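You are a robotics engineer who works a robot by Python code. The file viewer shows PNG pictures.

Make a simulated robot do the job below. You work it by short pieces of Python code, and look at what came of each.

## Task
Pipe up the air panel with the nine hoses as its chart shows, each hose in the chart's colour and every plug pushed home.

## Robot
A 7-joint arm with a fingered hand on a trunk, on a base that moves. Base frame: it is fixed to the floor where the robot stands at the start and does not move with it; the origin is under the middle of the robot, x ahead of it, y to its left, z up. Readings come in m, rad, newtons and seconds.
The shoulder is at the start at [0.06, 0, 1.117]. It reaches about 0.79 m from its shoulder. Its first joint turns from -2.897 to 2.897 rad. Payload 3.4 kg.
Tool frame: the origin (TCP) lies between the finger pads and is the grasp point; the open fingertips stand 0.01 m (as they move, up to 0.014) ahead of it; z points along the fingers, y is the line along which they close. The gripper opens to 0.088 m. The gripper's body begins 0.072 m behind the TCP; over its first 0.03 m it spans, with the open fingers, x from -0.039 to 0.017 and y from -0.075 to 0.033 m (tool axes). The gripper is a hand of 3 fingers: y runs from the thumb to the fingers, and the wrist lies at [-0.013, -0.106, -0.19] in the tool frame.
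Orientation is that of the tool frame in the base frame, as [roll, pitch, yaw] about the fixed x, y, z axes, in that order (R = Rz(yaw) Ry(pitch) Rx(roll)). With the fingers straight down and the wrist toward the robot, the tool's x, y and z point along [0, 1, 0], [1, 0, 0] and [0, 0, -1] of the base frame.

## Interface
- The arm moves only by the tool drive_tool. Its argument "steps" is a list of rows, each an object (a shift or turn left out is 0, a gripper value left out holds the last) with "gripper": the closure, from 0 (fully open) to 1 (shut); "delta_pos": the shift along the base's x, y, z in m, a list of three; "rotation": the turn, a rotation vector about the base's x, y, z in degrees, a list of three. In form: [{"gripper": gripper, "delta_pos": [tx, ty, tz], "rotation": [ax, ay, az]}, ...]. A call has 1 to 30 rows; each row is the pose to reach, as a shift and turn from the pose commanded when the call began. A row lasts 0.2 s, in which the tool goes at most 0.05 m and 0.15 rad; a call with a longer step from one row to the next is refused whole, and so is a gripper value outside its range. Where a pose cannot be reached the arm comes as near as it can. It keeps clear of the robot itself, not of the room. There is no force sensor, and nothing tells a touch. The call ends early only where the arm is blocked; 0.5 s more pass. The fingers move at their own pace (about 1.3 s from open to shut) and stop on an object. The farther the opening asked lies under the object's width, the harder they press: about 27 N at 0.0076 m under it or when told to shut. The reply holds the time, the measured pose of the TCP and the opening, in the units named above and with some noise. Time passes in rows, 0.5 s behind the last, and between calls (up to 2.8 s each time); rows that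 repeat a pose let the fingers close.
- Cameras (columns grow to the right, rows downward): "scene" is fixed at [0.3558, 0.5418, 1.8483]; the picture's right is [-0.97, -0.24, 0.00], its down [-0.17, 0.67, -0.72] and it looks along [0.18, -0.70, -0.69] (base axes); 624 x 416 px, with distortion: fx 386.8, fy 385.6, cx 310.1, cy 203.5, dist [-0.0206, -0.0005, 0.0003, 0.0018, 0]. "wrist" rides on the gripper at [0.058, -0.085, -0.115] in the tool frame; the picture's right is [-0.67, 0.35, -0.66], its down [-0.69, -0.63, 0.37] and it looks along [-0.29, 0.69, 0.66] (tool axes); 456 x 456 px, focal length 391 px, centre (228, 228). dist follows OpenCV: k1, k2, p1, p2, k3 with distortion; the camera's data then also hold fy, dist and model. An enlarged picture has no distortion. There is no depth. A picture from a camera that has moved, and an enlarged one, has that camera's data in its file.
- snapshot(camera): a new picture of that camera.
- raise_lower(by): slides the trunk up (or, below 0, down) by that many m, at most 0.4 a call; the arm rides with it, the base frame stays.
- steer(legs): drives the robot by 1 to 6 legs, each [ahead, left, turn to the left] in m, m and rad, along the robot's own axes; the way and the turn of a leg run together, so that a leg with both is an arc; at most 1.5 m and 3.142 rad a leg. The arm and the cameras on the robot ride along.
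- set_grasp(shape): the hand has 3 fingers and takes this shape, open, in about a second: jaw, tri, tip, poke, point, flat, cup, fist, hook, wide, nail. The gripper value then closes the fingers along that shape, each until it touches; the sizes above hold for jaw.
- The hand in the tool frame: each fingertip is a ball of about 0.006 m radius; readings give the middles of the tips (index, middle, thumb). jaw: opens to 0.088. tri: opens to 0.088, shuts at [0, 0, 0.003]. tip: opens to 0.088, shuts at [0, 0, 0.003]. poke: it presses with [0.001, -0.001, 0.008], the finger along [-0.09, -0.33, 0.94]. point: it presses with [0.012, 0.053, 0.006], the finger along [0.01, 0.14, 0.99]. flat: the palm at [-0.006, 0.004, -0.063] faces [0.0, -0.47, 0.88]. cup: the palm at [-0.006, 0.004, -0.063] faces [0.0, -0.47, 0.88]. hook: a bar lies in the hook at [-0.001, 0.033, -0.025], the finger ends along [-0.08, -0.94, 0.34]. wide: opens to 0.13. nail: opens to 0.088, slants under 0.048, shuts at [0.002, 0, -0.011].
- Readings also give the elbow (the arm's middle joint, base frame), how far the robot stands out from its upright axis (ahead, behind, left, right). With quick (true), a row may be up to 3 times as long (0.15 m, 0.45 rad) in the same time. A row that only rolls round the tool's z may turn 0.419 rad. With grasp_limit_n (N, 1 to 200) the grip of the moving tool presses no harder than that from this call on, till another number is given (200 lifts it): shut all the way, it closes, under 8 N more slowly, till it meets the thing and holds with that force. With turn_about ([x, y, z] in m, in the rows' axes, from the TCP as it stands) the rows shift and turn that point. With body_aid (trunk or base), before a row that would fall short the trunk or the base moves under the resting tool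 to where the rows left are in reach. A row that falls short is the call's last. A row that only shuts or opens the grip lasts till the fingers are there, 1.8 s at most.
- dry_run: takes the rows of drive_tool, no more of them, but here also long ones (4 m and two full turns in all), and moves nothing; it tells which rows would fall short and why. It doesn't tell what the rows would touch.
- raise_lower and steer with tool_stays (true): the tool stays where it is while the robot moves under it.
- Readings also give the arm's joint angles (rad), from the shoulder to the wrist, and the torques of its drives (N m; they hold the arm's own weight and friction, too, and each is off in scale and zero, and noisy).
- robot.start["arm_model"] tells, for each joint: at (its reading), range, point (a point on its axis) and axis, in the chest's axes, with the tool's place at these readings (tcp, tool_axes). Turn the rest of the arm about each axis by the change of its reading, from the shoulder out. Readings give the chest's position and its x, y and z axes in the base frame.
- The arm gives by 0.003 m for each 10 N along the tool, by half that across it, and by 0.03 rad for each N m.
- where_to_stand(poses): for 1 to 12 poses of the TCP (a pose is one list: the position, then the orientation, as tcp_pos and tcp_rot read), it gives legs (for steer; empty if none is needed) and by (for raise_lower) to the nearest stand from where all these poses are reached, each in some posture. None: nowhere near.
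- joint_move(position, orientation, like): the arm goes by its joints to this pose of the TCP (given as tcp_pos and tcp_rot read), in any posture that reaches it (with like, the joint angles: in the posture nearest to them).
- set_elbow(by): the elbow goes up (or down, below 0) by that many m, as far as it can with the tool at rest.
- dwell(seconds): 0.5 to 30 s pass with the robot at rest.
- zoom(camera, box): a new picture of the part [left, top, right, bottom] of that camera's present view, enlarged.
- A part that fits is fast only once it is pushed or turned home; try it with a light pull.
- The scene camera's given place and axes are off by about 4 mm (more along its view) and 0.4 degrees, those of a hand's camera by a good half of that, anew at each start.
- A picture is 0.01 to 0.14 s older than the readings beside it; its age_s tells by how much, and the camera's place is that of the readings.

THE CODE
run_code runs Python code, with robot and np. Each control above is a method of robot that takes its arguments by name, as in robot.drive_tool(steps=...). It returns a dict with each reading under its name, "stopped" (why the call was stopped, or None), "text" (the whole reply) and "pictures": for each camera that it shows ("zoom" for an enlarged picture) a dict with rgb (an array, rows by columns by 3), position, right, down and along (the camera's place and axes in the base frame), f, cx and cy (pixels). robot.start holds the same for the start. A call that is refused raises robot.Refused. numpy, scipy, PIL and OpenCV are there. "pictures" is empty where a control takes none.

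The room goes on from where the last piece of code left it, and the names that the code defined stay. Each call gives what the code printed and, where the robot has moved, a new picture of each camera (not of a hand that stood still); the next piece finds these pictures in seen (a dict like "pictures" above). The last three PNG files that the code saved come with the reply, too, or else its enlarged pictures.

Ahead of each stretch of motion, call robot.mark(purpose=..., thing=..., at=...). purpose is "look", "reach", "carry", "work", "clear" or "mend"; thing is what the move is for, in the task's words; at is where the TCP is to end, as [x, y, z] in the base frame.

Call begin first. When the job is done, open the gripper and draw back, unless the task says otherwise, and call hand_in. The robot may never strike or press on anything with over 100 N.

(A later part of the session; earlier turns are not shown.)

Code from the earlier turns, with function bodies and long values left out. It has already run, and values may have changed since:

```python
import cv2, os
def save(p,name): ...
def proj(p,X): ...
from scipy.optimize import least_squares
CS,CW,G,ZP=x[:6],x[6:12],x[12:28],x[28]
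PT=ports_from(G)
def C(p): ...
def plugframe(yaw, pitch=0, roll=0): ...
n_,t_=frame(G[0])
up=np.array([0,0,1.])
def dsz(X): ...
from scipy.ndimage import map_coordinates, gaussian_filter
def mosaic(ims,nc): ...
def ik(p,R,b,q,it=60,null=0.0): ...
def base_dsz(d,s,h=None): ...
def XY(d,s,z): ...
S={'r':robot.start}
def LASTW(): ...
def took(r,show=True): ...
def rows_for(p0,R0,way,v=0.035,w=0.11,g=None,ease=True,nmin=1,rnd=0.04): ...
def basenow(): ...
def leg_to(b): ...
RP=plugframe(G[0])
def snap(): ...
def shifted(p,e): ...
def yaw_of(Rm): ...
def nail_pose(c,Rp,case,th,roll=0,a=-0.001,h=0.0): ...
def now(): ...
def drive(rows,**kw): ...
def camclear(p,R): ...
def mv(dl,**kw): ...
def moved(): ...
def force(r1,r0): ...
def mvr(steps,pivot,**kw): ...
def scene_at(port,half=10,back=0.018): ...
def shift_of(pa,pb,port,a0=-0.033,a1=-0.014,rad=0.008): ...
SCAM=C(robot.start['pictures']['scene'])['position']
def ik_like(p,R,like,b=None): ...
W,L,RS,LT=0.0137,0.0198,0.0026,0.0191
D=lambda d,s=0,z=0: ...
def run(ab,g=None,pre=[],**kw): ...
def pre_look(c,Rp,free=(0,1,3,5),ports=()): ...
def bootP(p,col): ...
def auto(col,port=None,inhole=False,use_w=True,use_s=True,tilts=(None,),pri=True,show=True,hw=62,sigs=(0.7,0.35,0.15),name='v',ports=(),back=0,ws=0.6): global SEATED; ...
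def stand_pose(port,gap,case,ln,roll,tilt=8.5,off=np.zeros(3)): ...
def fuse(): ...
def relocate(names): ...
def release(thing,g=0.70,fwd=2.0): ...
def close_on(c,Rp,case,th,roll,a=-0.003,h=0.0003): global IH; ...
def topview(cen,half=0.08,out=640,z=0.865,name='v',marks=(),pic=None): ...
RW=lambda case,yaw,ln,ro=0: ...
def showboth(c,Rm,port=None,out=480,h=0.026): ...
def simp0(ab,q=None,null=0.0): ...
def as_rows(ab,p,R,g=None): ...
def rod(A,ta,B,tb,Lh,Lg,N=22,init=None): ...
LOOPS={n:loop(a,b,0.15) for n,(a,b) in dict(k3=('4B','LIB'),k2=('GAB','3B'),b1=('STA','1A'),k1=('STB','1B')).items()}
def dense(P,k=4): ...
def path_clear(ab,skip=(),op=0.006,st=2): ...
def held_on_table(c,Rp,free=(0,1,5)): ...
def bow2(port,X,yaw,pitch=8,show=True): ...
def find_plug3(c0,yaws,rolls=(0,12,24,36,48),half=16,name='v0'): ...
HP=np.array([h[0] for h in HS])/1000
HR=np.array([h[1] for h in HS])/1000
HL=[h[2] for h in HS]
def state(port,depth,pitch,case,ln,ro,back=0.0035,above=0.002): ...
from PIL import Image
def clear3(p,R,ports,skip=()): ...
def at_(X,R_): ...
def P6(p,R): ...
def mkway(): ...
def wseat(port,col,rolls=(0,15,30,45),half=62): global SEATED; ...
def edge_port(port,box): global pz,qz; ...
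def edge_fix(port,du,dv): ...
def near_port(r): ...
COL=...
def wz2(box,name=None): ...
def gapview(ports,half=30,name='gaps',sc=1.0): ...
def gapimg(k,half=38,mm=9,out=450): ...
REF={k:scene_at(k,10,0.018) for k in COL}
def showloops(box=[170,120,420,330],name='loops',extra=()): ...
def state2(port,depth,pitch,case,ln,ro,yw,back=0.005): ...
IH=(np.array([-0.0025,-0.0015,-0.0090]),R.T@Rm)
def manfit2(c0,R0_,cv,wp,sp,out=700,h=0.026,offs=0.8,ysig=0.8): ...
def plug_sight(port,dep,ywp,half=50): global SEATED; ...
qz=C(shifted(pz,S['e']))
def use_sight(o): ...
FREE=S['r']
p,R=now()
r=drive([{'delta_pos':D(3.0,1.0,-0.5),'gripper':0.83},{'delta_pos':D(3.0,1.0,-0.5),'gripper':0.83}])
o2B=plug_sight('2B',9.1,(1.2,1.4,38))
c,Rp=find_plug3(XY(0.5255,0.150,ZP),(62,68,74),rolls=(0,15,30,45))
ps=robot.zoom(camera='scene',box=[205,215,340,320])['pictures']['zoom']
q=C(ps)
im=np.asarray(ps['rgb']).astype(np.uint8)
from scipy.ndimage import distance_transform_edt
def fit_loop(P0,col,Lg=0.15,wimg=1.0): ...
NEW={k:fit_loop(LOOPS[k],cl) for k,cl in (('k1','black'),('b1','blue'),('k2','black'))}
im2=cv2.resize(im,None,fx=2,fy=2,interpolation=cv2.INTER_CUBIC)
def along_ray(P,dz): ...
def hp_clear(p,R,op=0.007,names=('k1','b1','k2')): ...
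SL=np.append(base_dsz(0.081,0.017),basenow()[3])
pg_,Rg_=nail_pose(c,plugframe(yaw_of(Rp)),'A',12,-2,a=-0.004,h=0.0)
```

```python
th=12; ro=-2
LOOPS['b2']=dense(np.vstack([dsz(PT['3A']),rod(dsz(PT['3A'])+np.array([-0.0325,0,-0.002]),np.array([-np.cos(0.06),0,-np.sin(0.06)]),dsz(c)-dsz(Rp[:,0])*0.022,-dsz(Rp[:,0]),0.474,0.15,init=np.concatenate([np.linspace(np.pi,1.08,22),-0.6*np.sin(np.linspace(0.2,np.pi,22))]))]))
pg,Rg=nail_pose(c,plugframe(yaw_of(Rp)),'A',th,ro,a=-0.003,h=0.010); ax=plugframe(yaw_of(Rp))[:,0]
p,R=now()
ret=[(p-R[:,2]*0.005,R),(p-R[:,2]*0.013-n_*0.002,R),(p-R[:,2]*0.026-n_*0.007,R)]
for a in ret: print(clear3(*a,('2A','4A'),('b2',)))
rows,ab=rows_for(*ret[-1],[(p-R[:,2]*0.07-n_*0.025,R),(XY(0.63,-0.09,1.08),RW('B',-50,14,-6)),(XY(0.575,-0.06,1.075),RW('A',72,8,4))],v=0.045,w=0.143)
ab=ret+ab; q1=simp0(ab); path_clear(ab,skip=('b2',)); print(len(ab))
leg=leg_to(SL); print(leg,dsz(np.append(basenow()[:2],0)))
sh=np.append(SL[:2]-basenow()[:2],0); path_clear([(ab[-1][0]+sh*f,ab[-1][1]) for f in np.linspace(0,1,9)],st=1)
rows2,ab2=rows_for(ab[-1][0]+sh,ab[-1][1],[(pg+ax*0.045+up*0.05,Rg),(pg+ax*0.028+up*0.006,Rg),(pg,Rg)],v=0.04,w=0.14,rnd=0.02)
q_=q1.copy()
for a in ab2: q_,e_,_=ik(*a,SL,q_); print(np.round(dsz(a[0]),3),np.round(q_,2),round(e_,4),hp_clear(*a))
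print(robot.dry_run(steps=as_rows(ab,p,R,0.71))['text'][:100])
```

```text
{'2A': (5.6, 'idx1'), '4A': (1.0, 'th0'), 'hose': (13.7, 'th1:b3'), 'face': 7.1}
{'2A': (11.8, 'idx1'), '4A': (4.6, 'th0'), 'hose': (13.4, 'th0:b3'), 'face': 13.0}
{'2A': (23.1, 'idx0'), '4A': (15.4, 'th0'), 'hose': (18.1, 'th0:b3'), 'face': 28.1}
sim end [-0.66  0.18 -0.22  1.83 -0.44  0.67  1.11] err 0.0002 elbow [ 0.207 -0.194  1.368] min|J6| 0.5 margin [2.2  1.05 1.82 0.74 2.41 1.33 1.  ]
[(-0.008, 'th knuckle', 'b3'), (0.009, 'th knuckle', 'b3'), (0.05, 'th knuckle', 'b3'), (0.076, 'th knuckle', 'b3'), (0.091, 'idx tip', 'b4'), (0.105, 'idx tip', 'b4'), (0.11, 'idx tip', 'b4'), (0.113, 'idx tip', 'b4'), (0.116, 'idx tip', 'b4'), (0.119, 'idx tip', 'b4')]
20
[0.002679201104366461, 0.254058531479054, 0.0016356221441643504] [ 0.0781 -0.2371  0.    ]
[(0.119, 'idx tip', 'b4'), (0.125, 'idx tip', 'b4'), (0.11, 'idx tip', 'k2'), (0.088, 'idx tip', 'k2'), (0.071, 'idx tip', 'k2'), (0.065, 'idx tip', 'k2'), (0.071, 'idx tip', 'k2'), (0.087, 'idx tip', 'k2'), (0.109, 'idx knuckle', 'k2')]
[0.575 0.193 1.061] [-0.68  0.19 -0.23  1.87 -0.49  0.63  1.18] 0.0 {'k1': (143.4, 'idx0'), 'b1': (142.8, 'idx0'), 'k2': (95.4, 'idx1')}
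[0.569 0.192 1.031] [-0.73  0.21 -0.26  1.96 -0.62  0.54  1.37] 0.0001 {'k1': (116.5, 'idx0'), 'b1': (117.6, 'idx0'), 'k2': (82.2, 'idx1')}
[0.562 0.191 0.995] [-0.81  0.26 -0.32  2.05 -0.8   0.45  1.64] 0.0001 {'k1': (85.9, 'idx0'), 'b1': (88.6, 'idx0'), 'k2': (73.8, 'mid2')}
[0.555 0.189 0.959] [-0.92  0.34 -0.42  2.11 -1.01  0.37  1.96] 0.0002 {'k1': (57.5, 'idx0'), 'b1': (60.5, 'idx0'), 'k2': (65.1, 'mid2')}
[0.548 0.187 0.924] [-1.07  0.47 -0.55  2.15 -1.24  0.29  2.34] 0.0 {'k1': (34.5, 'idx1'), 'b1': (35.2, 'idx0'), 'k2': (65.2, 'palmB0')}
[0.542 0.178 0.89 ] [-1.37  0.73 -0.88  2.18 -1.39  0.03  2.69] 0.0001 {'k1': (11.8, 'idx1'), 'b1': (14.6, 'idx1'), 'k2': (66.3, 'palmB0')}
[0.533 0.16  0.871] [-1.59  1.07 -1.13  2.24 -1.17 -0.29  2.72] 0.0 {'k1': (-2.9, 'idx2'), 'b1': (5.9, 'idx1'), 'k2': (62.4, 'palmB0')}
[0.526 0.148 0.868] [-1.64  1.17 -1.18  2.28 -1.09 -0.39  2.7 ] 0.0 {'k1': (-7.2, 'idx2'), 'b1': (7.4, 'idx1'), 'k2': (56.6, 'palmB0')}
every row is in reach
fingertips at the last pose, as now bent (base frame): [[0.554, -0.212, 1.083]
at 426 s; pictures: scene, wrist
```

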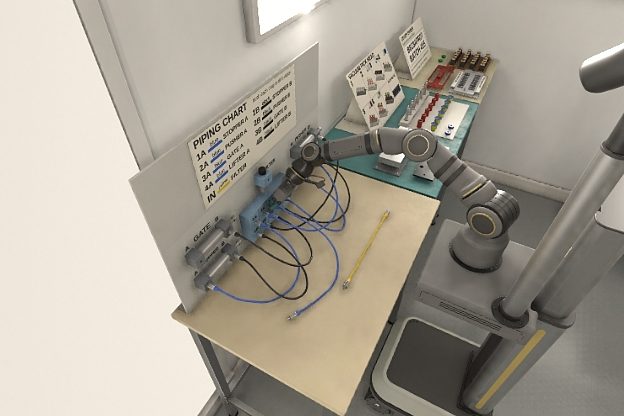

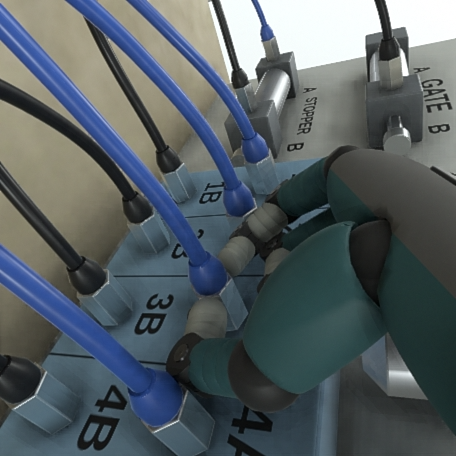

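```python
ab=[(a[0]+t_*0.001,a[1]) for a in ab[:3]]+ab[3:]
rows=as_rows(ab,p,R,0.71)
for i in range(4): rows[i]['gripper']=0.83
robot.mark(purpose='reach',thing='last blue hose, left plug',at=[float(a) for a in pg])
r=drive(rows); fuse()
r=took(robot.steer(legs=[leg_to(SL)])); snap(); S['e']=np.zeros(6); fuse()
print(r['text'][:200]); print(dsz(np.append(basenow()[:2],0)),basenow()[2]-G[0])
c,Rp=find_plug3(c,(56,62,68),rolls=(0,15,30,45))
for k in REF:
    a0,a1=(-0.034,-0.016)
    try: print(k,shift_of(REF[k],scene_at(k,10,0.018),k,a0=a0,a1=a1),end='; ')
    except Exception as e: print(k,e)
```

```text
t 431.1 stopped None tcp dsz [ 0.5761 -0.0614  1.075 ] open 0.0266 q [-0.654, 0.19, -0.213, 1.819, -0.433, 0.672, 1.094] tq [-0.59, -7.84, -0.58, -5.46, -0.24, -0.23, 0.02]
t 433.3 stopped None tcp dsz [0.578  0.2041 1.0738] open 0.0266 q [-0.654, 0.192, -0.213, 1.817, -0.433, 0.674, 1.093] tq [-0.14, -8.08, -0.4, -5.31, -0.21, -0.26, 0.02]
t: 433.3
tcp_pos: [0.6108, 0.0515, 1.0738]
tcp_rot: [-3.071, -0.136, 1.002]
opening: 0.0266
shape: nail
fingertips: [[0.0006, 0.0189, -0.0112], [-0.0064, -0.0029, -0.0401], [0.0019, -0.0203, -0.0114]]
[0.08   0.0256 0.    ] 0.0003643778558356514
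[(np.float64(0.51), [62.0, -2.0, 4.0]), (np.float64(0.51), [63.0, -1.0, 4.0]), (np.float64(0.51), [63.0, -1.0, 4.0]), (np.float64(0.5), [63.0, -0.0, 4.0]), (np.float64(0.5), [63.0, -0.0, 4.0]), (np.float64(0.5), [63.0, 0.0, 4.0])]
[0.5263 0.1502 0.8688] [62.2 -0.   4.3]
STA (array([-0.02,  0.07]), np.float64(0.988)); STB (array([ 0.08, -0.06]), np.float64(0.92)); GAB (array([ 0.01, -0.04]), np.float64(0.999)); 1A (array([-0.06,  0.06]), np.float64(0.989)); 1B (array([ 0.03, -0.02]), np.float64(0.997)); 2A (array([-0.02, -0.02]), np.float64(0.99)); 2B (array([-0.12,  0.19]), np.float64(0.993)); 3B (array([ 0.17, -0.32]), np.float64(0.992)); 4A (array([-0.99,  1.37]), np.float64(0.974)); 4B (array([-0.15,  0.23]), np.float64(0.516)); LIA (array([-0.04,  0.03]), np.float64(0.993)); LIB (array([ 0.  , -0.01]), np.float64(1.0)); PUB (array([-7.46, -2.28]), np.float64(0.471)); PUA (array([ 0.01, -0.35]), np.float64(0.729));
at 433 s; pictures: scene, wrist, v0.png
```

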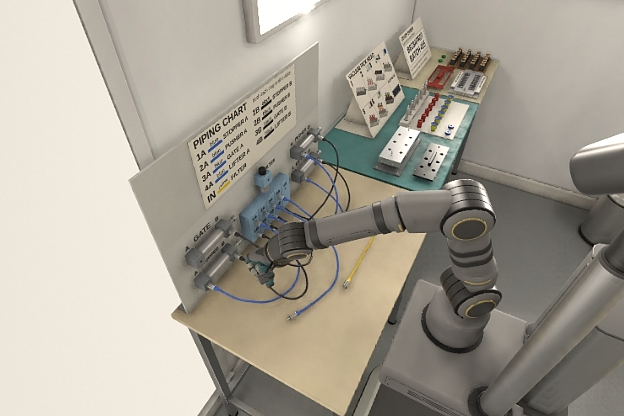

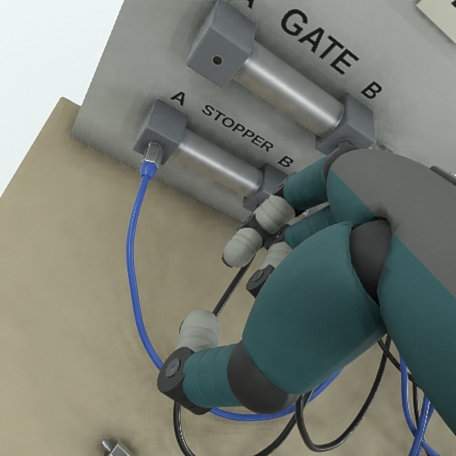

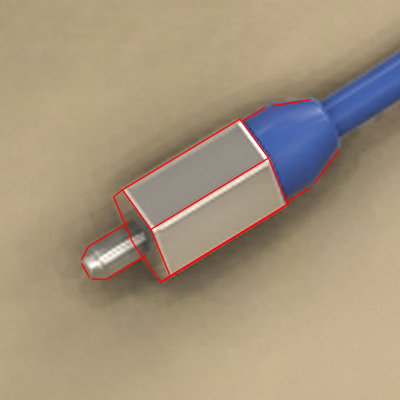

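```python
relocate(['GAA'])
a=np.asarray(REF['4A']['rgb']); b=np.asarray(scene_at('4A',10,0.018)['rgb'])
save(np.hstack([a[80:330,150:500],b[80:330,150:500]]).astype(np.uint8).repeat(2,0).repeat(2,1),'cmp')
qw_=C(shifted(LASTW(),S['e'])); im=cv2.resize(np.asarray(LASTW()['rgb']).astype(np.uint8),None,fx=2,fy=2,interpolation=cv2.INTER_CUBIC)
for k,cl in (('k1',(255,0,0)),('b1',(0,255,0)),('k2',(255,255,0))):
    for u,v in proj(qw_,np.array([XY(*a) for a in LOOPS[k][::2]])): cv2.circle(im,(int(u*2+1),int(v*2+1)),2,cl,-1)
save(im,'loops')
```

```text
GAA 0.86 [0.3 0.4] | 
stand shift [ 0.3 -0.4 -0.5] [-0.1  0.   0.2 -0.6 -0.7  0.1  0.   0.1 -0.3  0.9  0.6]
at 433 s; pictures: cmp.png, loops.png
```

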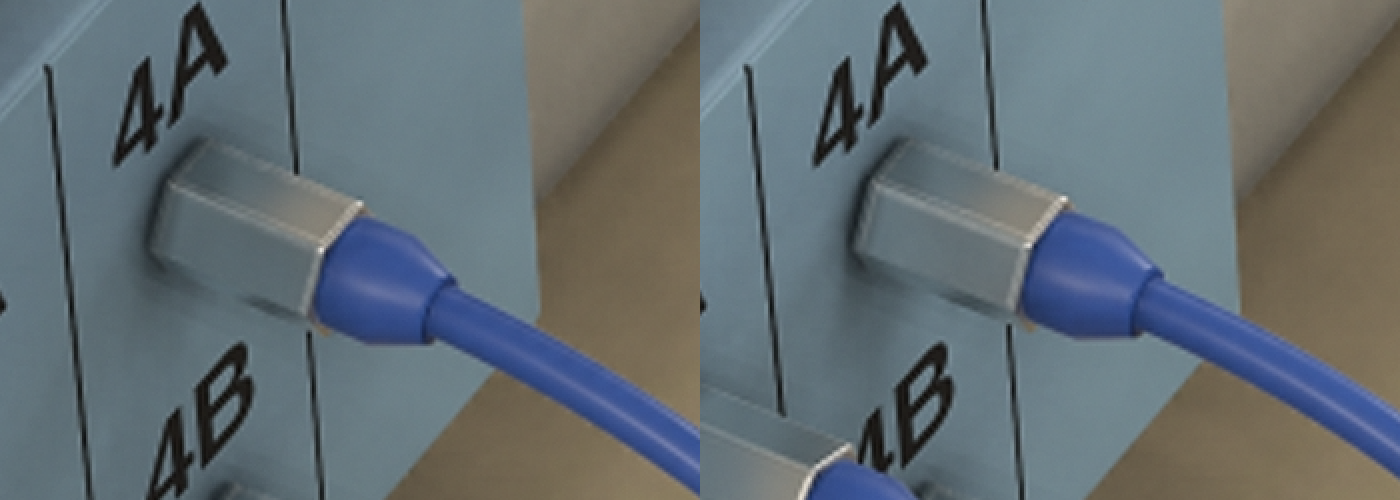

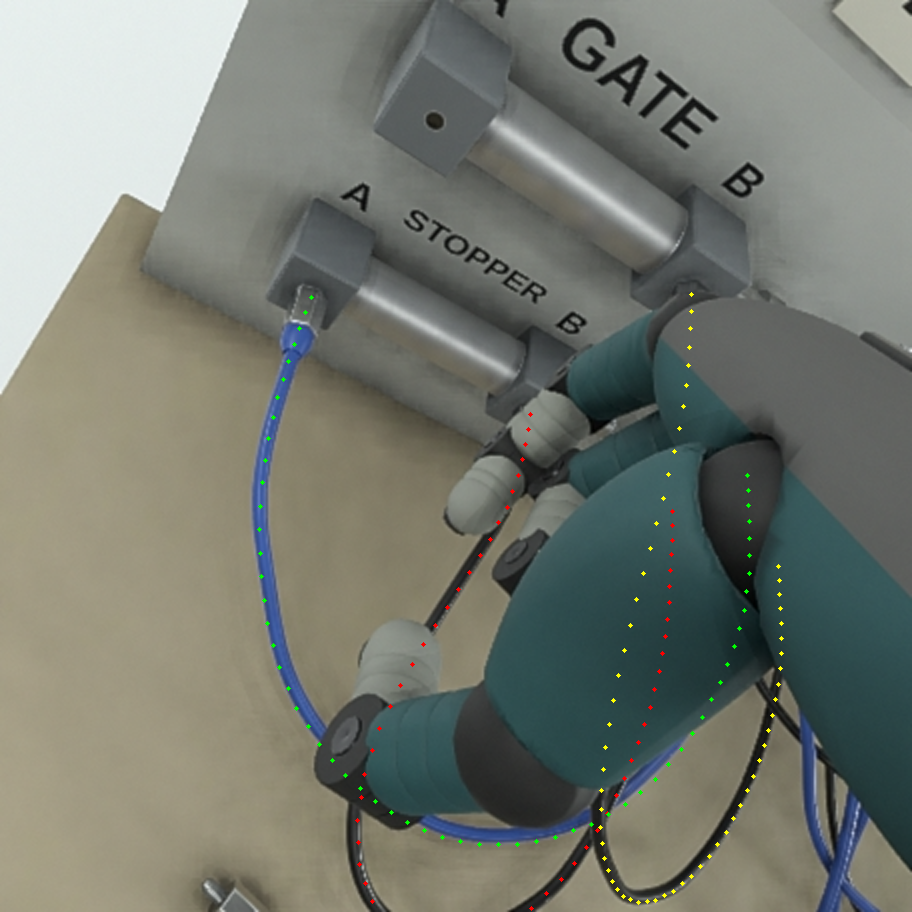

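```python
pg,Rg=nail_pose(c,plugframe(yaw_of(Rp)),'A',th,ro,a=-0.003,h=0.010); ax=plugframe(yaw_of(Rp))[:,0]
p,R=now(); rows,ab=rows_for(p,R,[(pg+ax*0.045+up*0.05,Rg),(pg+ax*0.028+up*0.006,Rg),(pg,Rg)],v=0.027,w=0.14,rnd=0.02)
simp0(ab); print(len(ab)); ab.append(ab[-1])
robot.mark(purpose='reach',thing='last blue hose, left plug',at=[float(a) for a in pg])
r=run(ab,g=0.72); fuse()
c2,R2=pre_look(c,Rp,free=(0,1,5))
```

```text
sim end [-1.62  1.19 -1.18  2.3  -1.04 -0.42  2.65] err 0.0 elbow [0.16  0.273 1.204] min|J6| 0.07 margin [1.24 0.87 1.38 0.27 1.48 1.37 0.33]
11
t 436.7 stopped None tcp dsz [0.523  0.1478 0.8687] open 0.0259 q [-0.487, 0.506, -0.037, 2.297, -2.063, 0.468, 3.011] tq [0.28, -8.26, -0.28, -3.08, -0.19, 0.45, 0.04]
  err mm [-3.3  0.8  0.6] [-3.3  0.1  0.4] deg [ 0.1  0.2 -0.2]
plug [0.5254 0.1505 0.8688] [ 0.837 -0.     0.076] 0.31 tips mm [[-5.1, -16.6, 12.9], [-3.2, 21.8, 10.4]]
at 437 s; pictures: scene, wrist, v.png
```

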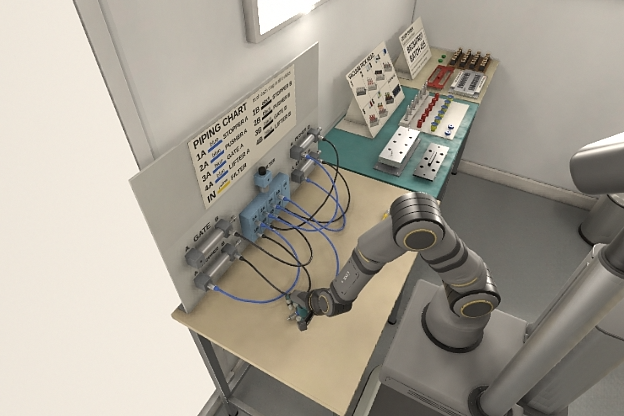

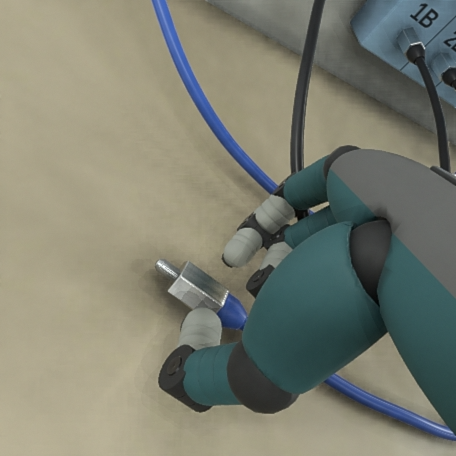

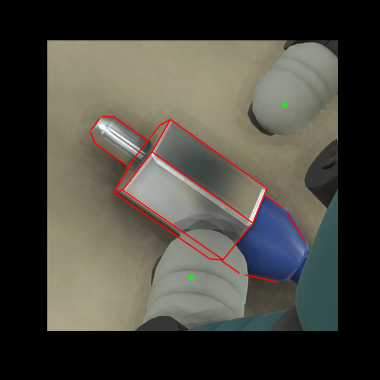

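```python
p,R=now(); pq,Rq=nail_pose(c2,plugframe(yaw_of(R2)),'A',th,ro,a=-0.004,h=-0.0002)
d=robot.dry_run(steps=as_rows([((pq*0.8+p*0.2)*[1,1,0]+up*(pq[2]+0.004),Rq),(pq,Rq)],p,R,0.72))['text']; print(d[:300])
if d.startswith('every'):
    robot.mark(purpose='reach',thing='last blue hose, left plug',at=[float(a) for a in pq])
    r=close_on(c2,R2,'A',th,ro,a=-0.004,h=-0.0002)
    p,R=now(); c0=p+R@np.array([0.0062,-0.0022,-0.0088]); c0[2]=ZP
    cc,RR=held_on_table(c0,R2,free=(0,1,3,5))
```

```text
every row is in reach
fingertips at the last pose, as now bent (base frame): [[0.561, -0.005, 0.87], [0.534, 0.0, 0.896], [0.533, 0.02, 0.87]]
t 439.2 stopped None tcp dsz [0.5272 0.1458 0.8583] open 0.0109 q [-0.325, 0.553, 0.113, 2.279, -2.135, 0.541, 3.014] tq [-0.17, -8.27, 0.13, -2.51, -0.04, 0.23, -0.06]
[[0.0022, 0.0096, -0.0116], [-0.0072, -0.0032, -0.0444], [0.0022, -0.0142, -0.0119]] err [ 5.2 -1.5  1. ] [ 2.3 -1.3  0.2]
plug [0.5283 0.1491 0.8686] ypr [64.4  0.  -5.1] | in hand [ 4.9 -1.5 -9.1] tilt 12.2 skew -1.6
0.33 [[-3.5, -10.9, 2.3], [-2.9, 12.8, 1.7]] [0.8708 0.8702]
at 439 s; pictures: scene, wrist, v.png
```

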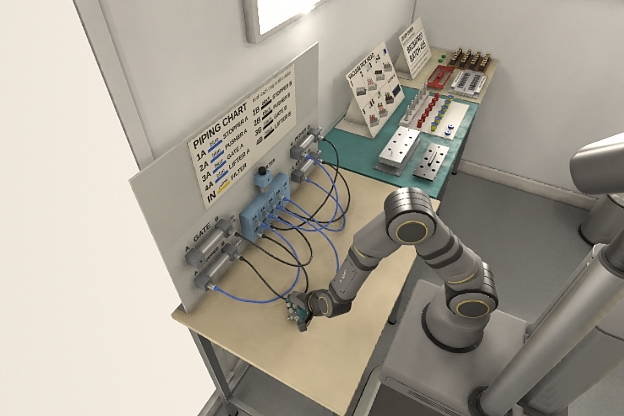

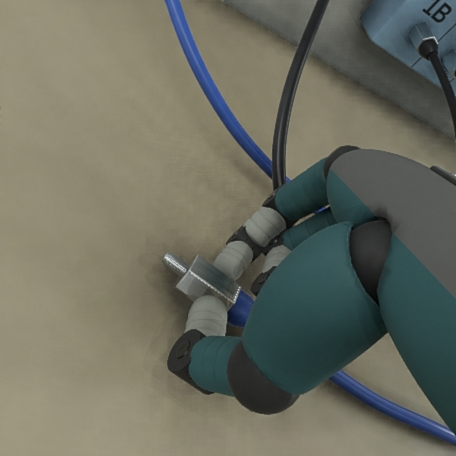

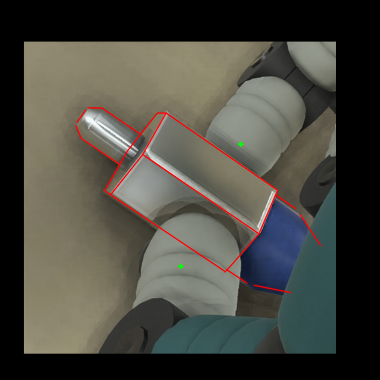

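```python
p,R=now(); IH=(np.array([0.0052,-0.0022,-0.0088]),IH[1])
pi_,Ri=stand_pose('GAA',0.008,'A',24,34,tilt=6)
way=[(p+up*0.045+ax*0.006,R),at_((0.535,0.175,1.01),RW('A',56,12,2)),at_((0.585,0.205,1.085),RW('A',28,16,16)),(pi_-n_*0.04+up*0.018,RW('A',3,23,32)),(pi_,Ri)]
rows,ab=rows_for(p,R,way,v=0.03,w=0.125); ab=[(p+up*0.002,R),(p+up*0.005,R)]+[a for a in ab if np.linalg.norm(a[0]-p)>0.008]
print(len(ab),np.round([dsz(a[0]+a[1]@IH[0]) for a in ab[::2]],3).tolist()); simp0(ab); path_clear(ab,op=0.0,skip=('b2',)); print(camclear(pi_,Ri))
for X_,yw_ in (((0.535,0.175,1.01),56),((0.585,0.205,1.085),28),((0.685,0.217,1.065),3),((0.727,0.217,1.047),0)):
    P=dense(bow2('3A',X_,yw_)); print('   to k2',np.linalg.norm(P[:,None]-LOOPS['k2'][None],axis=2)[8:].min().round(3), np.round(P[np.abs(P[:,1]-0.03).argmin()],3), np.round(P[np.abs(P[:,1]-0.08).argmin()],3))
print(np.round(LOOPS['k2'][::6],3).tolist())
print(robot.dry_run(steps=as_rows(ab,p,R,1.0))['text'][:200])
pu=state('GAA',0.009,0,'A',27,34); print(ik_like(*pu,np.array([0,1,-0.3,1,-0.2,0.9,1.8])))
```

```text
19 [[0.528, 0.15, 0.87], [0.529, 0.151, 0.88], [0.532, 0.159, 0.934], [0.534, 0.171, 0.992], [0.55, 0.184, 1.033], [0.572, 0.198, 1.066], [0.604, 0.208, 1.081], [0.649, 0.215, 1.072], [0.695, 0.22, 1.061], [0.728, 0.22, 1.046]]
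sim end [-0.54  0.89 -0.36  0.89  0.09  1.1   2.13] err 0.0 elbow [0.339 0.13  1.257] min|J6| 0.16 margin [1.63 1.17 1.76 0.26 0.73 0.9  0.  ]
[(-0.003, 'idx knuckle', 'k1'), (-0.008, 'idx knuckle', 'k1'), (0.027, 'idx tip', 'k1'), (0.067, 'idx knuckle', 'k2'), (0.079, 'idx knuckle', 'k2'), (0.092, 'idx knuckle', 'k2'), (0.093, 'idx knuckle', 'k2'), (0.077, 'idx knuckle', 'k2'), (0.071, 'idx knuckle', 'k2'), (0.068, 'palm', 'k2')]
[0.7487 0.2243 1.2011]
[0.535 0.175 1.01 ] 56 apex [0.477 0.05  0.956]
   to k2 0.038 [0.477 0.031 0.947] [0.483 0.082 0.975]
[0.585 0.205 1.085] 28 apex [0.504 0.086 1.013]
   to k2 0.047 [0.519 0.031 0.983] [0.504 0.081 1.01 ]
[0.685 0.217 1.065] 3 apex [0.564 0.093 0.981]
   to k2 0.007 [0.573 0.032 0.964] [0.564 0.078 0.976]
[0.727 0.217 1.047] 0 apex [0.585 0.062 0.959]
   to k2 0.014 [0.589 0.03  0.955] [0.585 0.083 0.964]
[[0.754, 0.097, 1.051], [0.727, 0.097, 1.049], [0.7, 0.098, 1.046], [0.675, 0.097, 1.038], [0.65, 0.096, 1.027], [0.627, 0.091, 1.014], [0.606, 0.085, 0.999], [0.588, 0.074, 0.982], [0.572, 0.059, 0.966], [0.562, 0.04, 0.949], [0.557, 0.019, 0.934], [0.559, -0.005, 0.923], [0.567, -0.03, 0.914], [0.582, -0.052, 0.91], [0.6, -0.071, 0.909], [0.623, -0.085, 0.913], [0.648, -0.095, 0.917], [0.674, -0.1, 0.923], [0.7, -0.103, 0.928], [0.727, -0.103, 0.93], [0.754, -0.102, 0.931]]
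every row is in reach
fingertips at the last pose, as now bent (base frame): [[0.753, 0.021, 1.04], [0.73, 0.022, 1.07], [0.757, 0.039, 1.054]]
(array([-0.4378,  0.9179, -0.1717,  0.8104, -0.0978,  1.1053,  2.2348]), np.float64(0.00016338877075947094))
at 439 s; pictures: scene, wrist
```

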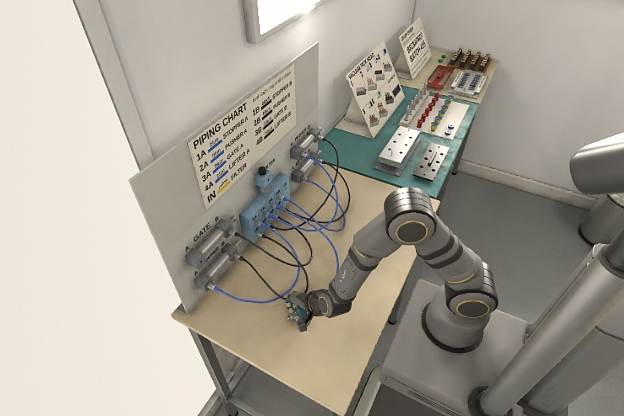

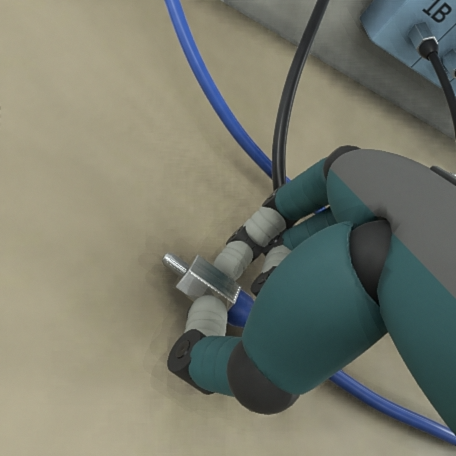

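```python
way[0]=(p+up*0.04+ax*0.02,R)
rows,ab=rows_for(p,R,way,v=0.03,w=0.125); ab=[(p+up*0.002,R),(p+up*0.005+ax*0.002,R)]+[a for a in ab if np.linalg.norm(a[0]-p)>0.008]
robot.mark(purpose='carry',thing='last blue hose plug to GATE A',at=[float(a) for a in pi_])
r=run(ab,g=1.0,grasp_limit_n=27); FREE=r; print(r['fingertips'],r['stopped'])
relocate(['GAA']); res_=auto('blue','GAA',tilts=((8,0,0),(14,0,0),(0,0,0),(8,-12,0),(8,12,0),(8,0,25),(0,0,25),(8,0,-20)))
p,R=now(); cB,RB=p+R@IH[0],R@IH[1]; showboth(cB,RB,'GAA',out=600,h=0.032)
u,v=proj(C(LASTW()),PT['GAA']); edge_port('GAA',[int(u)-38,int(v)-38,int(u)+38,int(v)+38])
print(proj(qz,PT['GAA'])*2,(proj(qz,PT['GAA']+t_*0.001)-proj(qz,PT['GAA']))*2,(proj(qz,PT['GAA']+n_*0.001)-proj(qz,PT['GAA']))*2)
```

```text
t 443.6 stopped None tcp dsz [0.7236 0.2253 1.0358] open 0.005 q [-0.272, 0.88, 0.199, 0.883, -0.396, 1.14, 2.32] tq [0.33, -14.0, 0.74, -5.2, -0.2, -0.23, 0.01]
  err mm [-2.4  0.6 -0.9] [-3.   1.1 -0.9] deg [-0.1  0.2  0.2]
[[0.0033, 0.0083, -0.0102], [-0.0068, -0.0017, -0.0492], [0.0025, -0.0119, -0.0111]] None
GAA 0.71 [-0.9 -2.3] | 
stand shift [0.2 0.6 0.1] [-0.6  0.1  0.6  0.8  0.1  0.1 -0.3  0.   1.1 -0.2  0.1]
0.48 [-9.7  7.7 31.6]; 0.48 [-9.7  7.8 31.6]; 0.48 [-9.7  7.7 31.6]; 0.48 [-9.7  7.7 31.6]; 0.48 [-9.7  7.9 31.6]; 0.48 [-9.7  7.7 31.6]; 0.48 [-9.8  7.8 31.6]; 0.48 [-9.7  7.8 31.6]; plug [0.7265 0.2216 1.0452] ypr [-9.7  7.9 31.6] | in hand [ 5.8 -2.1 -8.2] tilt 11.7 skew 3.7
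score 0.48 tip - port [-8.6  1.5 -3.4] scene off [0.3 0.2 0. ] lean 23.7
[484.3342 441.9365] [-17.4681  29.38  ] [-29.6476 -16.3678]
at 444 s; pictures: scene, wrist, v.png, z.png
```

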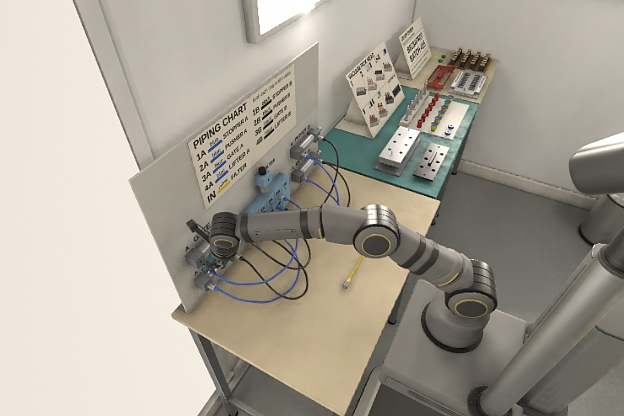

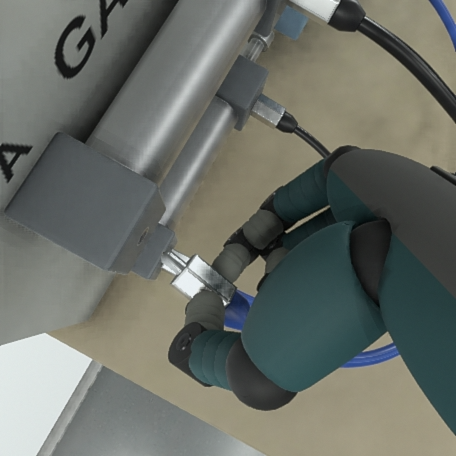

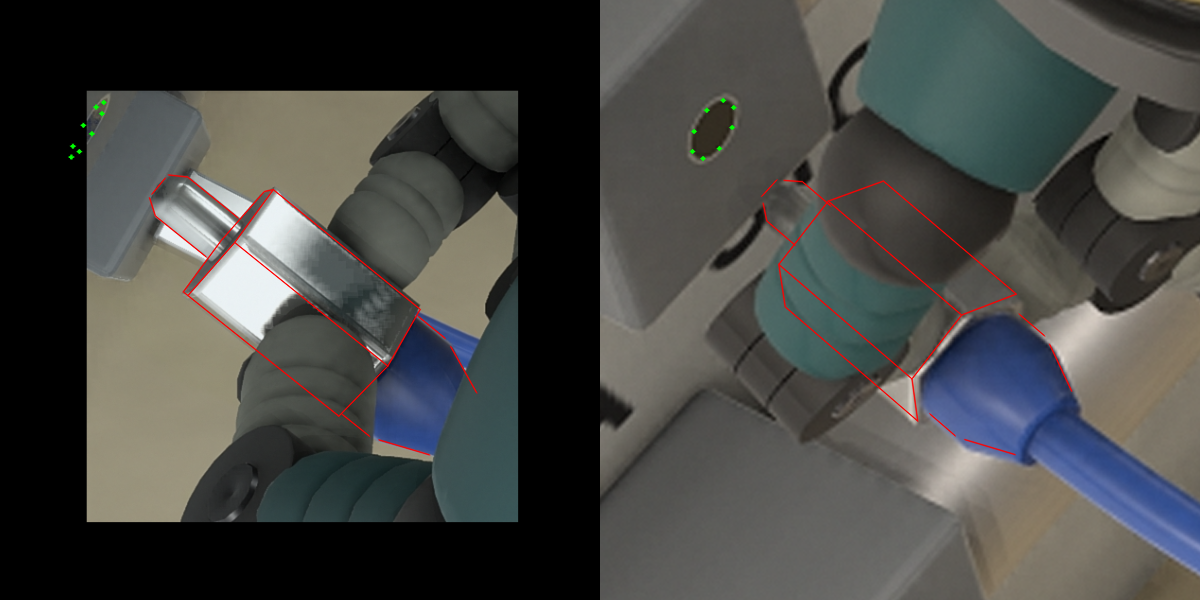

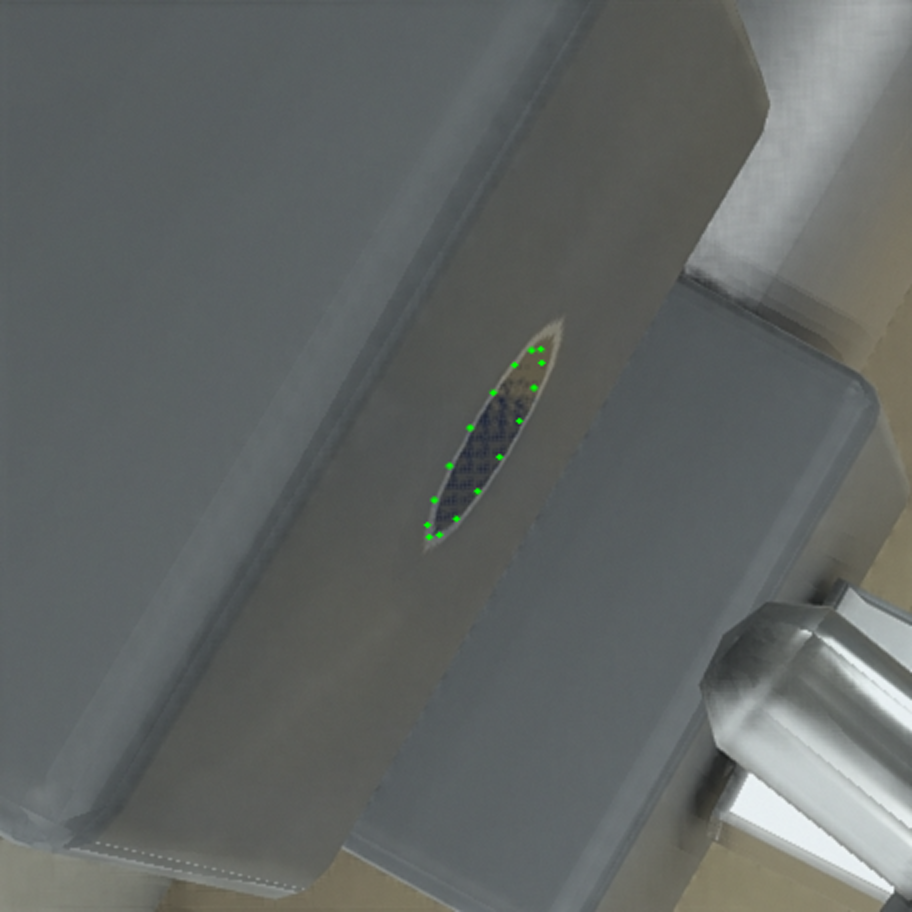

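```python
p,R=now(); TIPV=IH[0]+IH[1][:,0]*LT; rv=up*3.0
robot.mark(purpose='work',thing='push last blue hose plug into GATE A',at=[float(a) for a in p+n_*0.013])
r=mvr([(2.0,-1.4,2.6,rv*0.5),(5.5,-2.0,3.7,rv),(8.6,-2.0,3.6,rv),(11.2,-2.2,3.9,rv),(12.8,-3.4,5.5,rv),(13.3,-4.5,6.8,rv)],TIPV)
moved(); print(force(r,FREE),r['fingertips']); fuse()
res_=auto('blue','GAA',inhole=True,tilts=((22,2,0),(16,2,0),(22,2,-15)),pri=False)
p,R=now(); cB,RB=p+R@IH[0],R@IH[1]; showboth(cB,RB,'GAA',out=600,h=0.028)
save(np.hstack([gapimg('GAA'),gapimg('GAB'),gapimg('STB')]),'gaps'); print(dsz(C(LASTW())['position']))
```

```text
t 445.5 stopped None tcp dsz [0.7368 0.2216 1.0418] open 0.0047 q [-0.255, 0.951, 0.213, 0.742, -0.386, 1.194, 2.22] tq [2.22, -16.48, -0.8, -7.95, -0.95, -1.36, 0.17]
moved fk [13.5 -5.1  5.6] tcp [13.3 -3.7  6. ]
[ 5.7 -1.6  3.7] [[0.0021, 0.0092, -0.0097], [-0.0068, -0.0017, -0.0492], [0.0017, -0.012, -0.0114]]
0.45 [-2.9  3.1 31.6]; 0.45 [-2.9  2.9 31.7]; 0.45 [-2.9  3.  31.7]; plug [0.7379 0.2177 1.0501] ypr [-2.9  3.  31.7] | in hand [ 4.6 -2.  -8. ] tilt 17.8 skew 3.1
score 0.45 tip - port [ 3.3 -0.1 -0.2] scene off [ 0.5  0.3 -0. ] lean 21.9
[0.741  0.2196 1.1951]
at 446 s; pictures: scene, wrist, v.png, gaps.png
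```

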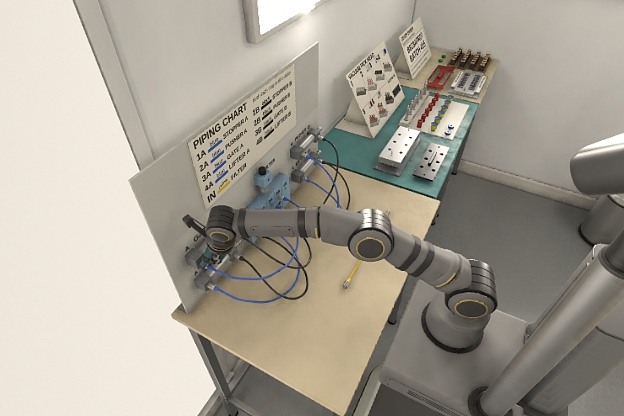

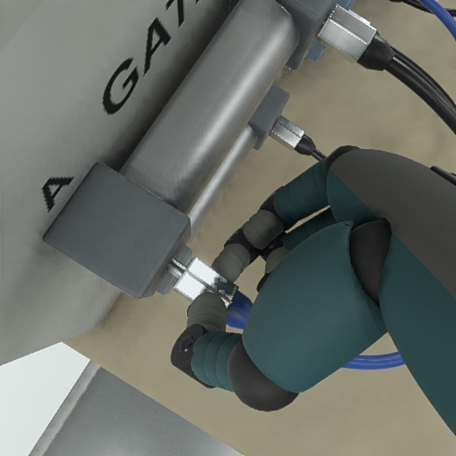

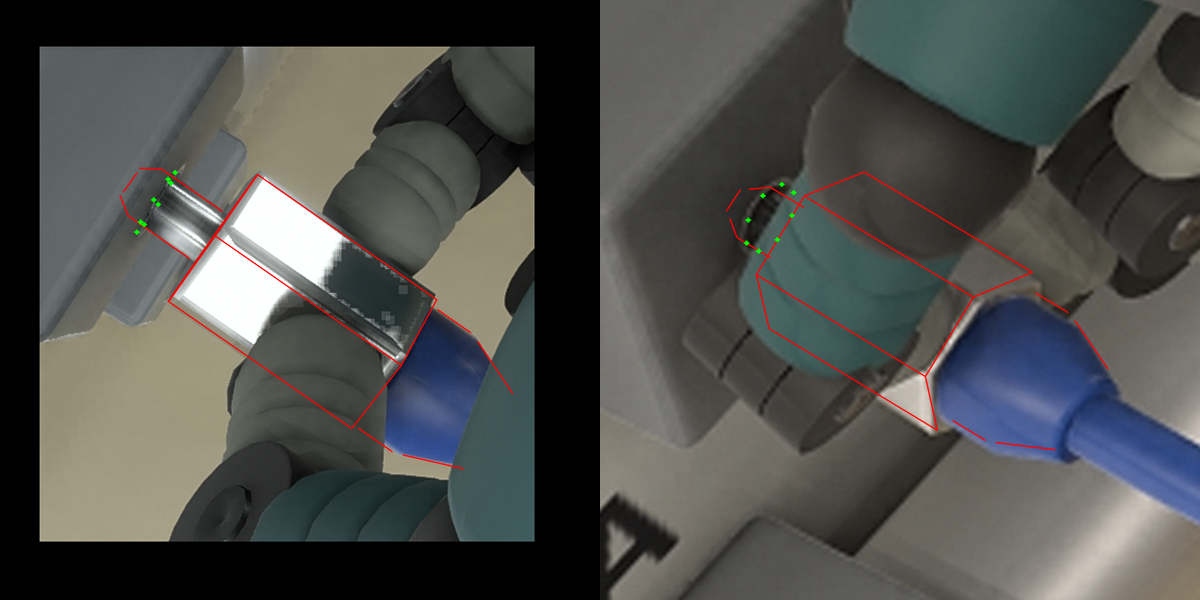

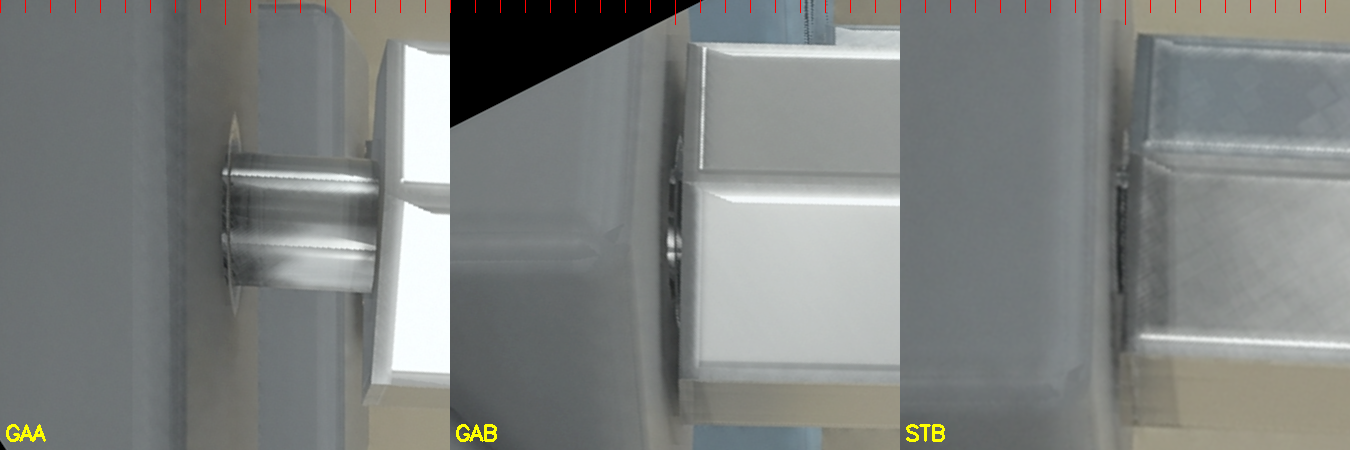

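```python
r=mv([(1.5,-0.2,0.0),(4.0,-0.3,-0.3),(6.8,-0.2,-0.5),(9.5,0,-0.7),(11.8,0,-0.8),(11.8,0,-0.8)])
moved(); print(force(r,FREE),r['fingertips']); fuse()
save(np.hstack([gapimg('GAA'),gapimg('GAB'),gapimg('STB')]),'gaps'); print(dsz(C(LASTW())['position']))
save(np.asarray(scene_at('GAA',12,0.014)['rgb']).astype(np.uint8),'z')
```

```text
t 447.1 stopped None tcp dsz [0.7442 0.2195 1.0431] open 0.0047 q [-0.267, 1.04, 0.209, 0.583, -0.384, 1.258, 2.189] tq [2.41, -16.01, -1.37, -8.76, -1.39, -3.3, 0.34]
moved fk [10.3 -0.9  0. ] tcp [ 7.4 -2.1  1.3]
[16.2  0.9  1.3] [[0.0018, 0.0087, -0.0089], [-0.0068, -0.0017, -0.0492], [-0.0011, -0.0117, -0.0107]]
[0.7493 0.2179 1.1984]
at 447 s; pictures: scene, wrist, gaps.png, z.png
```

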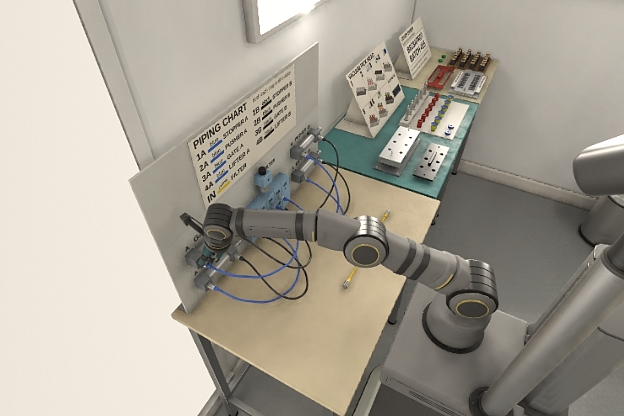

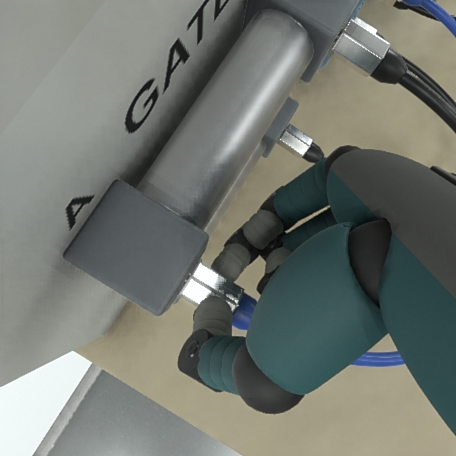

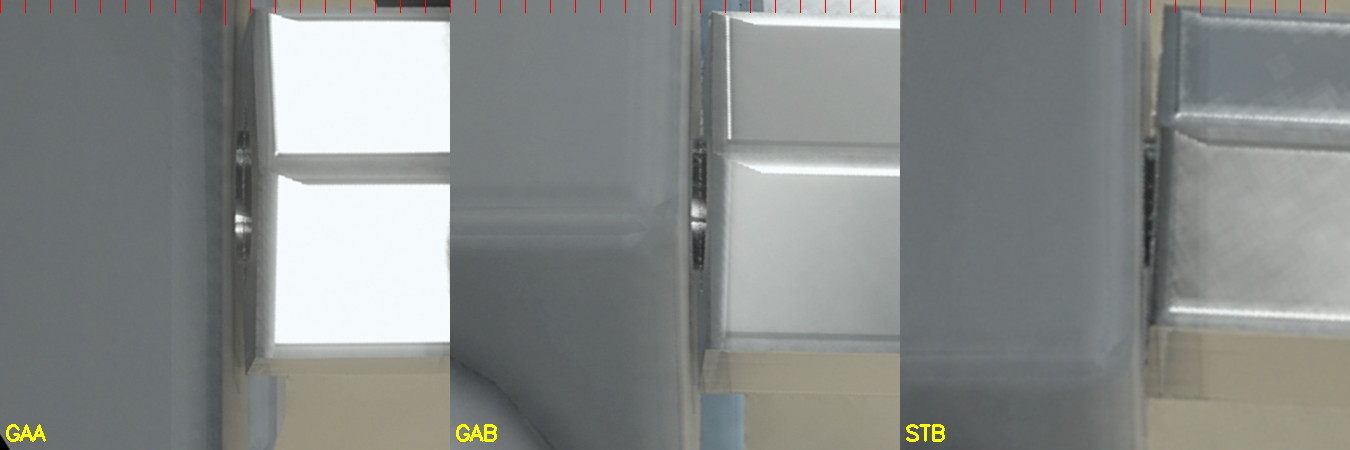

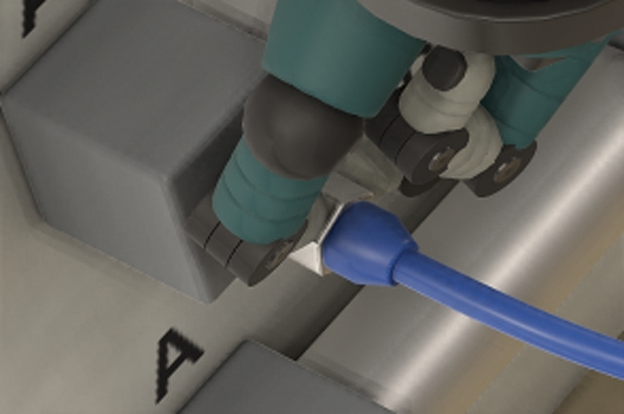

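```python
r=mv([(0.4,0,1.2),(0.8,0,2.2),(0.8,0,2.2)]); f1=force(r,FREE); print(f1); fuse(); g1=gapimg('GAA')
robot.mark(purpose='work',thing='light pull on last blue hose plug in GATE A',at=[float(a) for a in now()[0]-n_*0.005])
bk=f1[0]*0.45+4.0
r=mv([(-bk*0.35,0,-0.5),(-bk*0.7,0,-1.0),(-bk*0.92,0,-1.3),(-bk,0,-1.3)]); print('pull',force(r,FREE)); fuse(); g2=gapimg('GAA')
r=release('last blue hose plug in GATE A',g=0.72,fwd=2.0); fuse(); g3=gapimg('GAA'); print(dsz(C(LASTW())['position']))
save(np.hstack([g1,g2,g3]),'gaps')
```

```text
t 447.9 stopped None tcp dsz [0.7464 0.2199 1.0443] open 0.0044 q [-0.271, 1.066, 0.209, 0.531, -0.382, 1.286, 2.18] tq [2.85, -18.23, -1.46, -10.34, -1.62, -4.07, 0.34]
[18.8  1.   4.5]
t 449.2 stopped None tcp dsz [0.7423 0.2204 1.0421] open 0.004 q [-0.258, 0.965, 0.208, 0.714, -0.384, 1.201, 2.213] tq [-0.31, -13.15, 0.73, -3.68, 0.09, 1.7, -0.16]
pull [-9.6 -2.4  0.5]
t 450.2 stopped None tcp dsz [0.7406 0.2189 1.0418] open 0.0239 q [-0.258, 0.97, 0.206, 0.707, -0.382, 1.204, 2.213] tq [-0.09, -14.29, 0.58, -5.16, -0.2, -0.24, -0.01]
[0.7448 0.2181 1.1973]
at 450 s; pictures: scene, wrist, gaps.png
```

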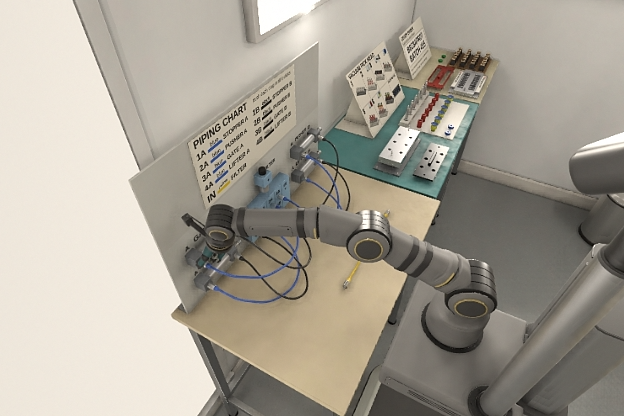

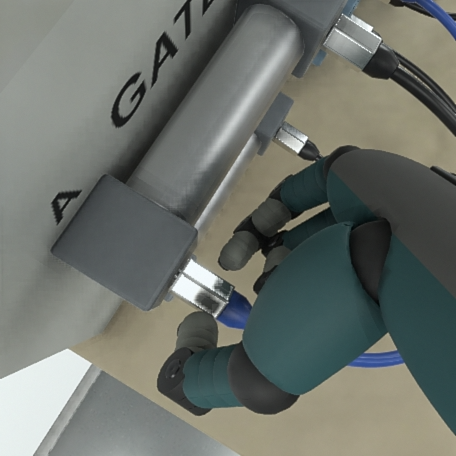

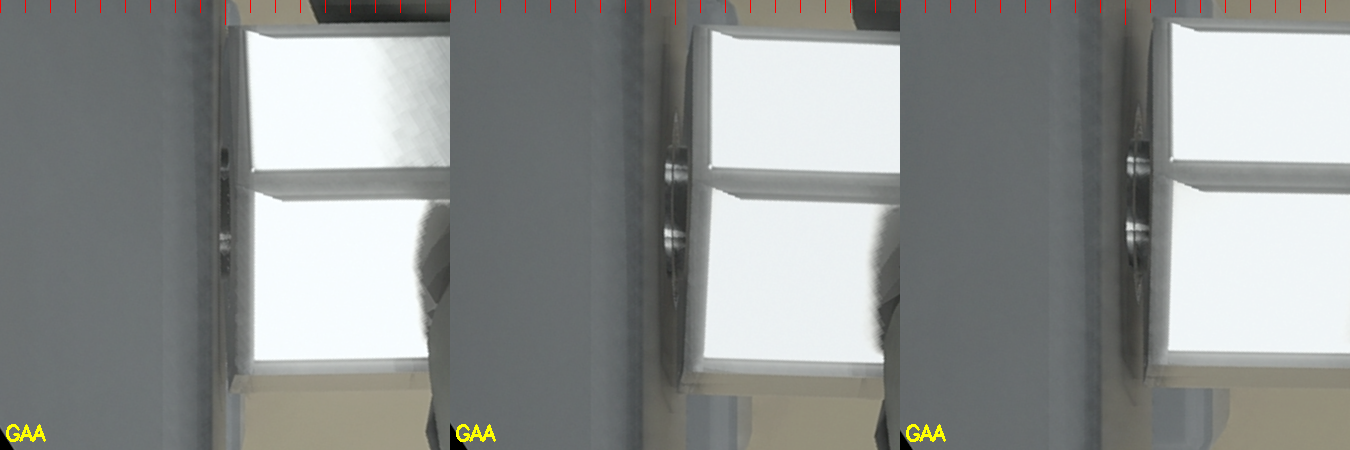

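```python
p,R=now(); Rm=RP@plugframe(np.radians(-2),np.radians(5),np.radians(30)); c_=PT['GAA']+Rm[:,0]*(0.0083-LT); IH=(R.T@(c_-p),R.T@Rm)
res_=auto('blue','GAA',inhole=True,pri=False,back=0,name='v1')
p,R=now(); tips=p+np.array(S['r']['fingertips'])[[0,2]]@R.T; print(np.round((tips-p-R@IH[0])@RP*1000,1))
```

```text
plug [0.743  0.2165 1.0503] ypr [-0.6  3.6 32. ] | in hand [ 5.1 -2.3 -6.3] tilt 18.9 skew 0.7
score 0.51 tip - port [ 8.3 -0.6  0.1] scene off [ 0.2  0.3 -0.2] lean 22.2
[[ -3.3 -17.1  -8.5]
 [ -5.   12.7  12.3]]
at 450 s; pictures: v1.png
```

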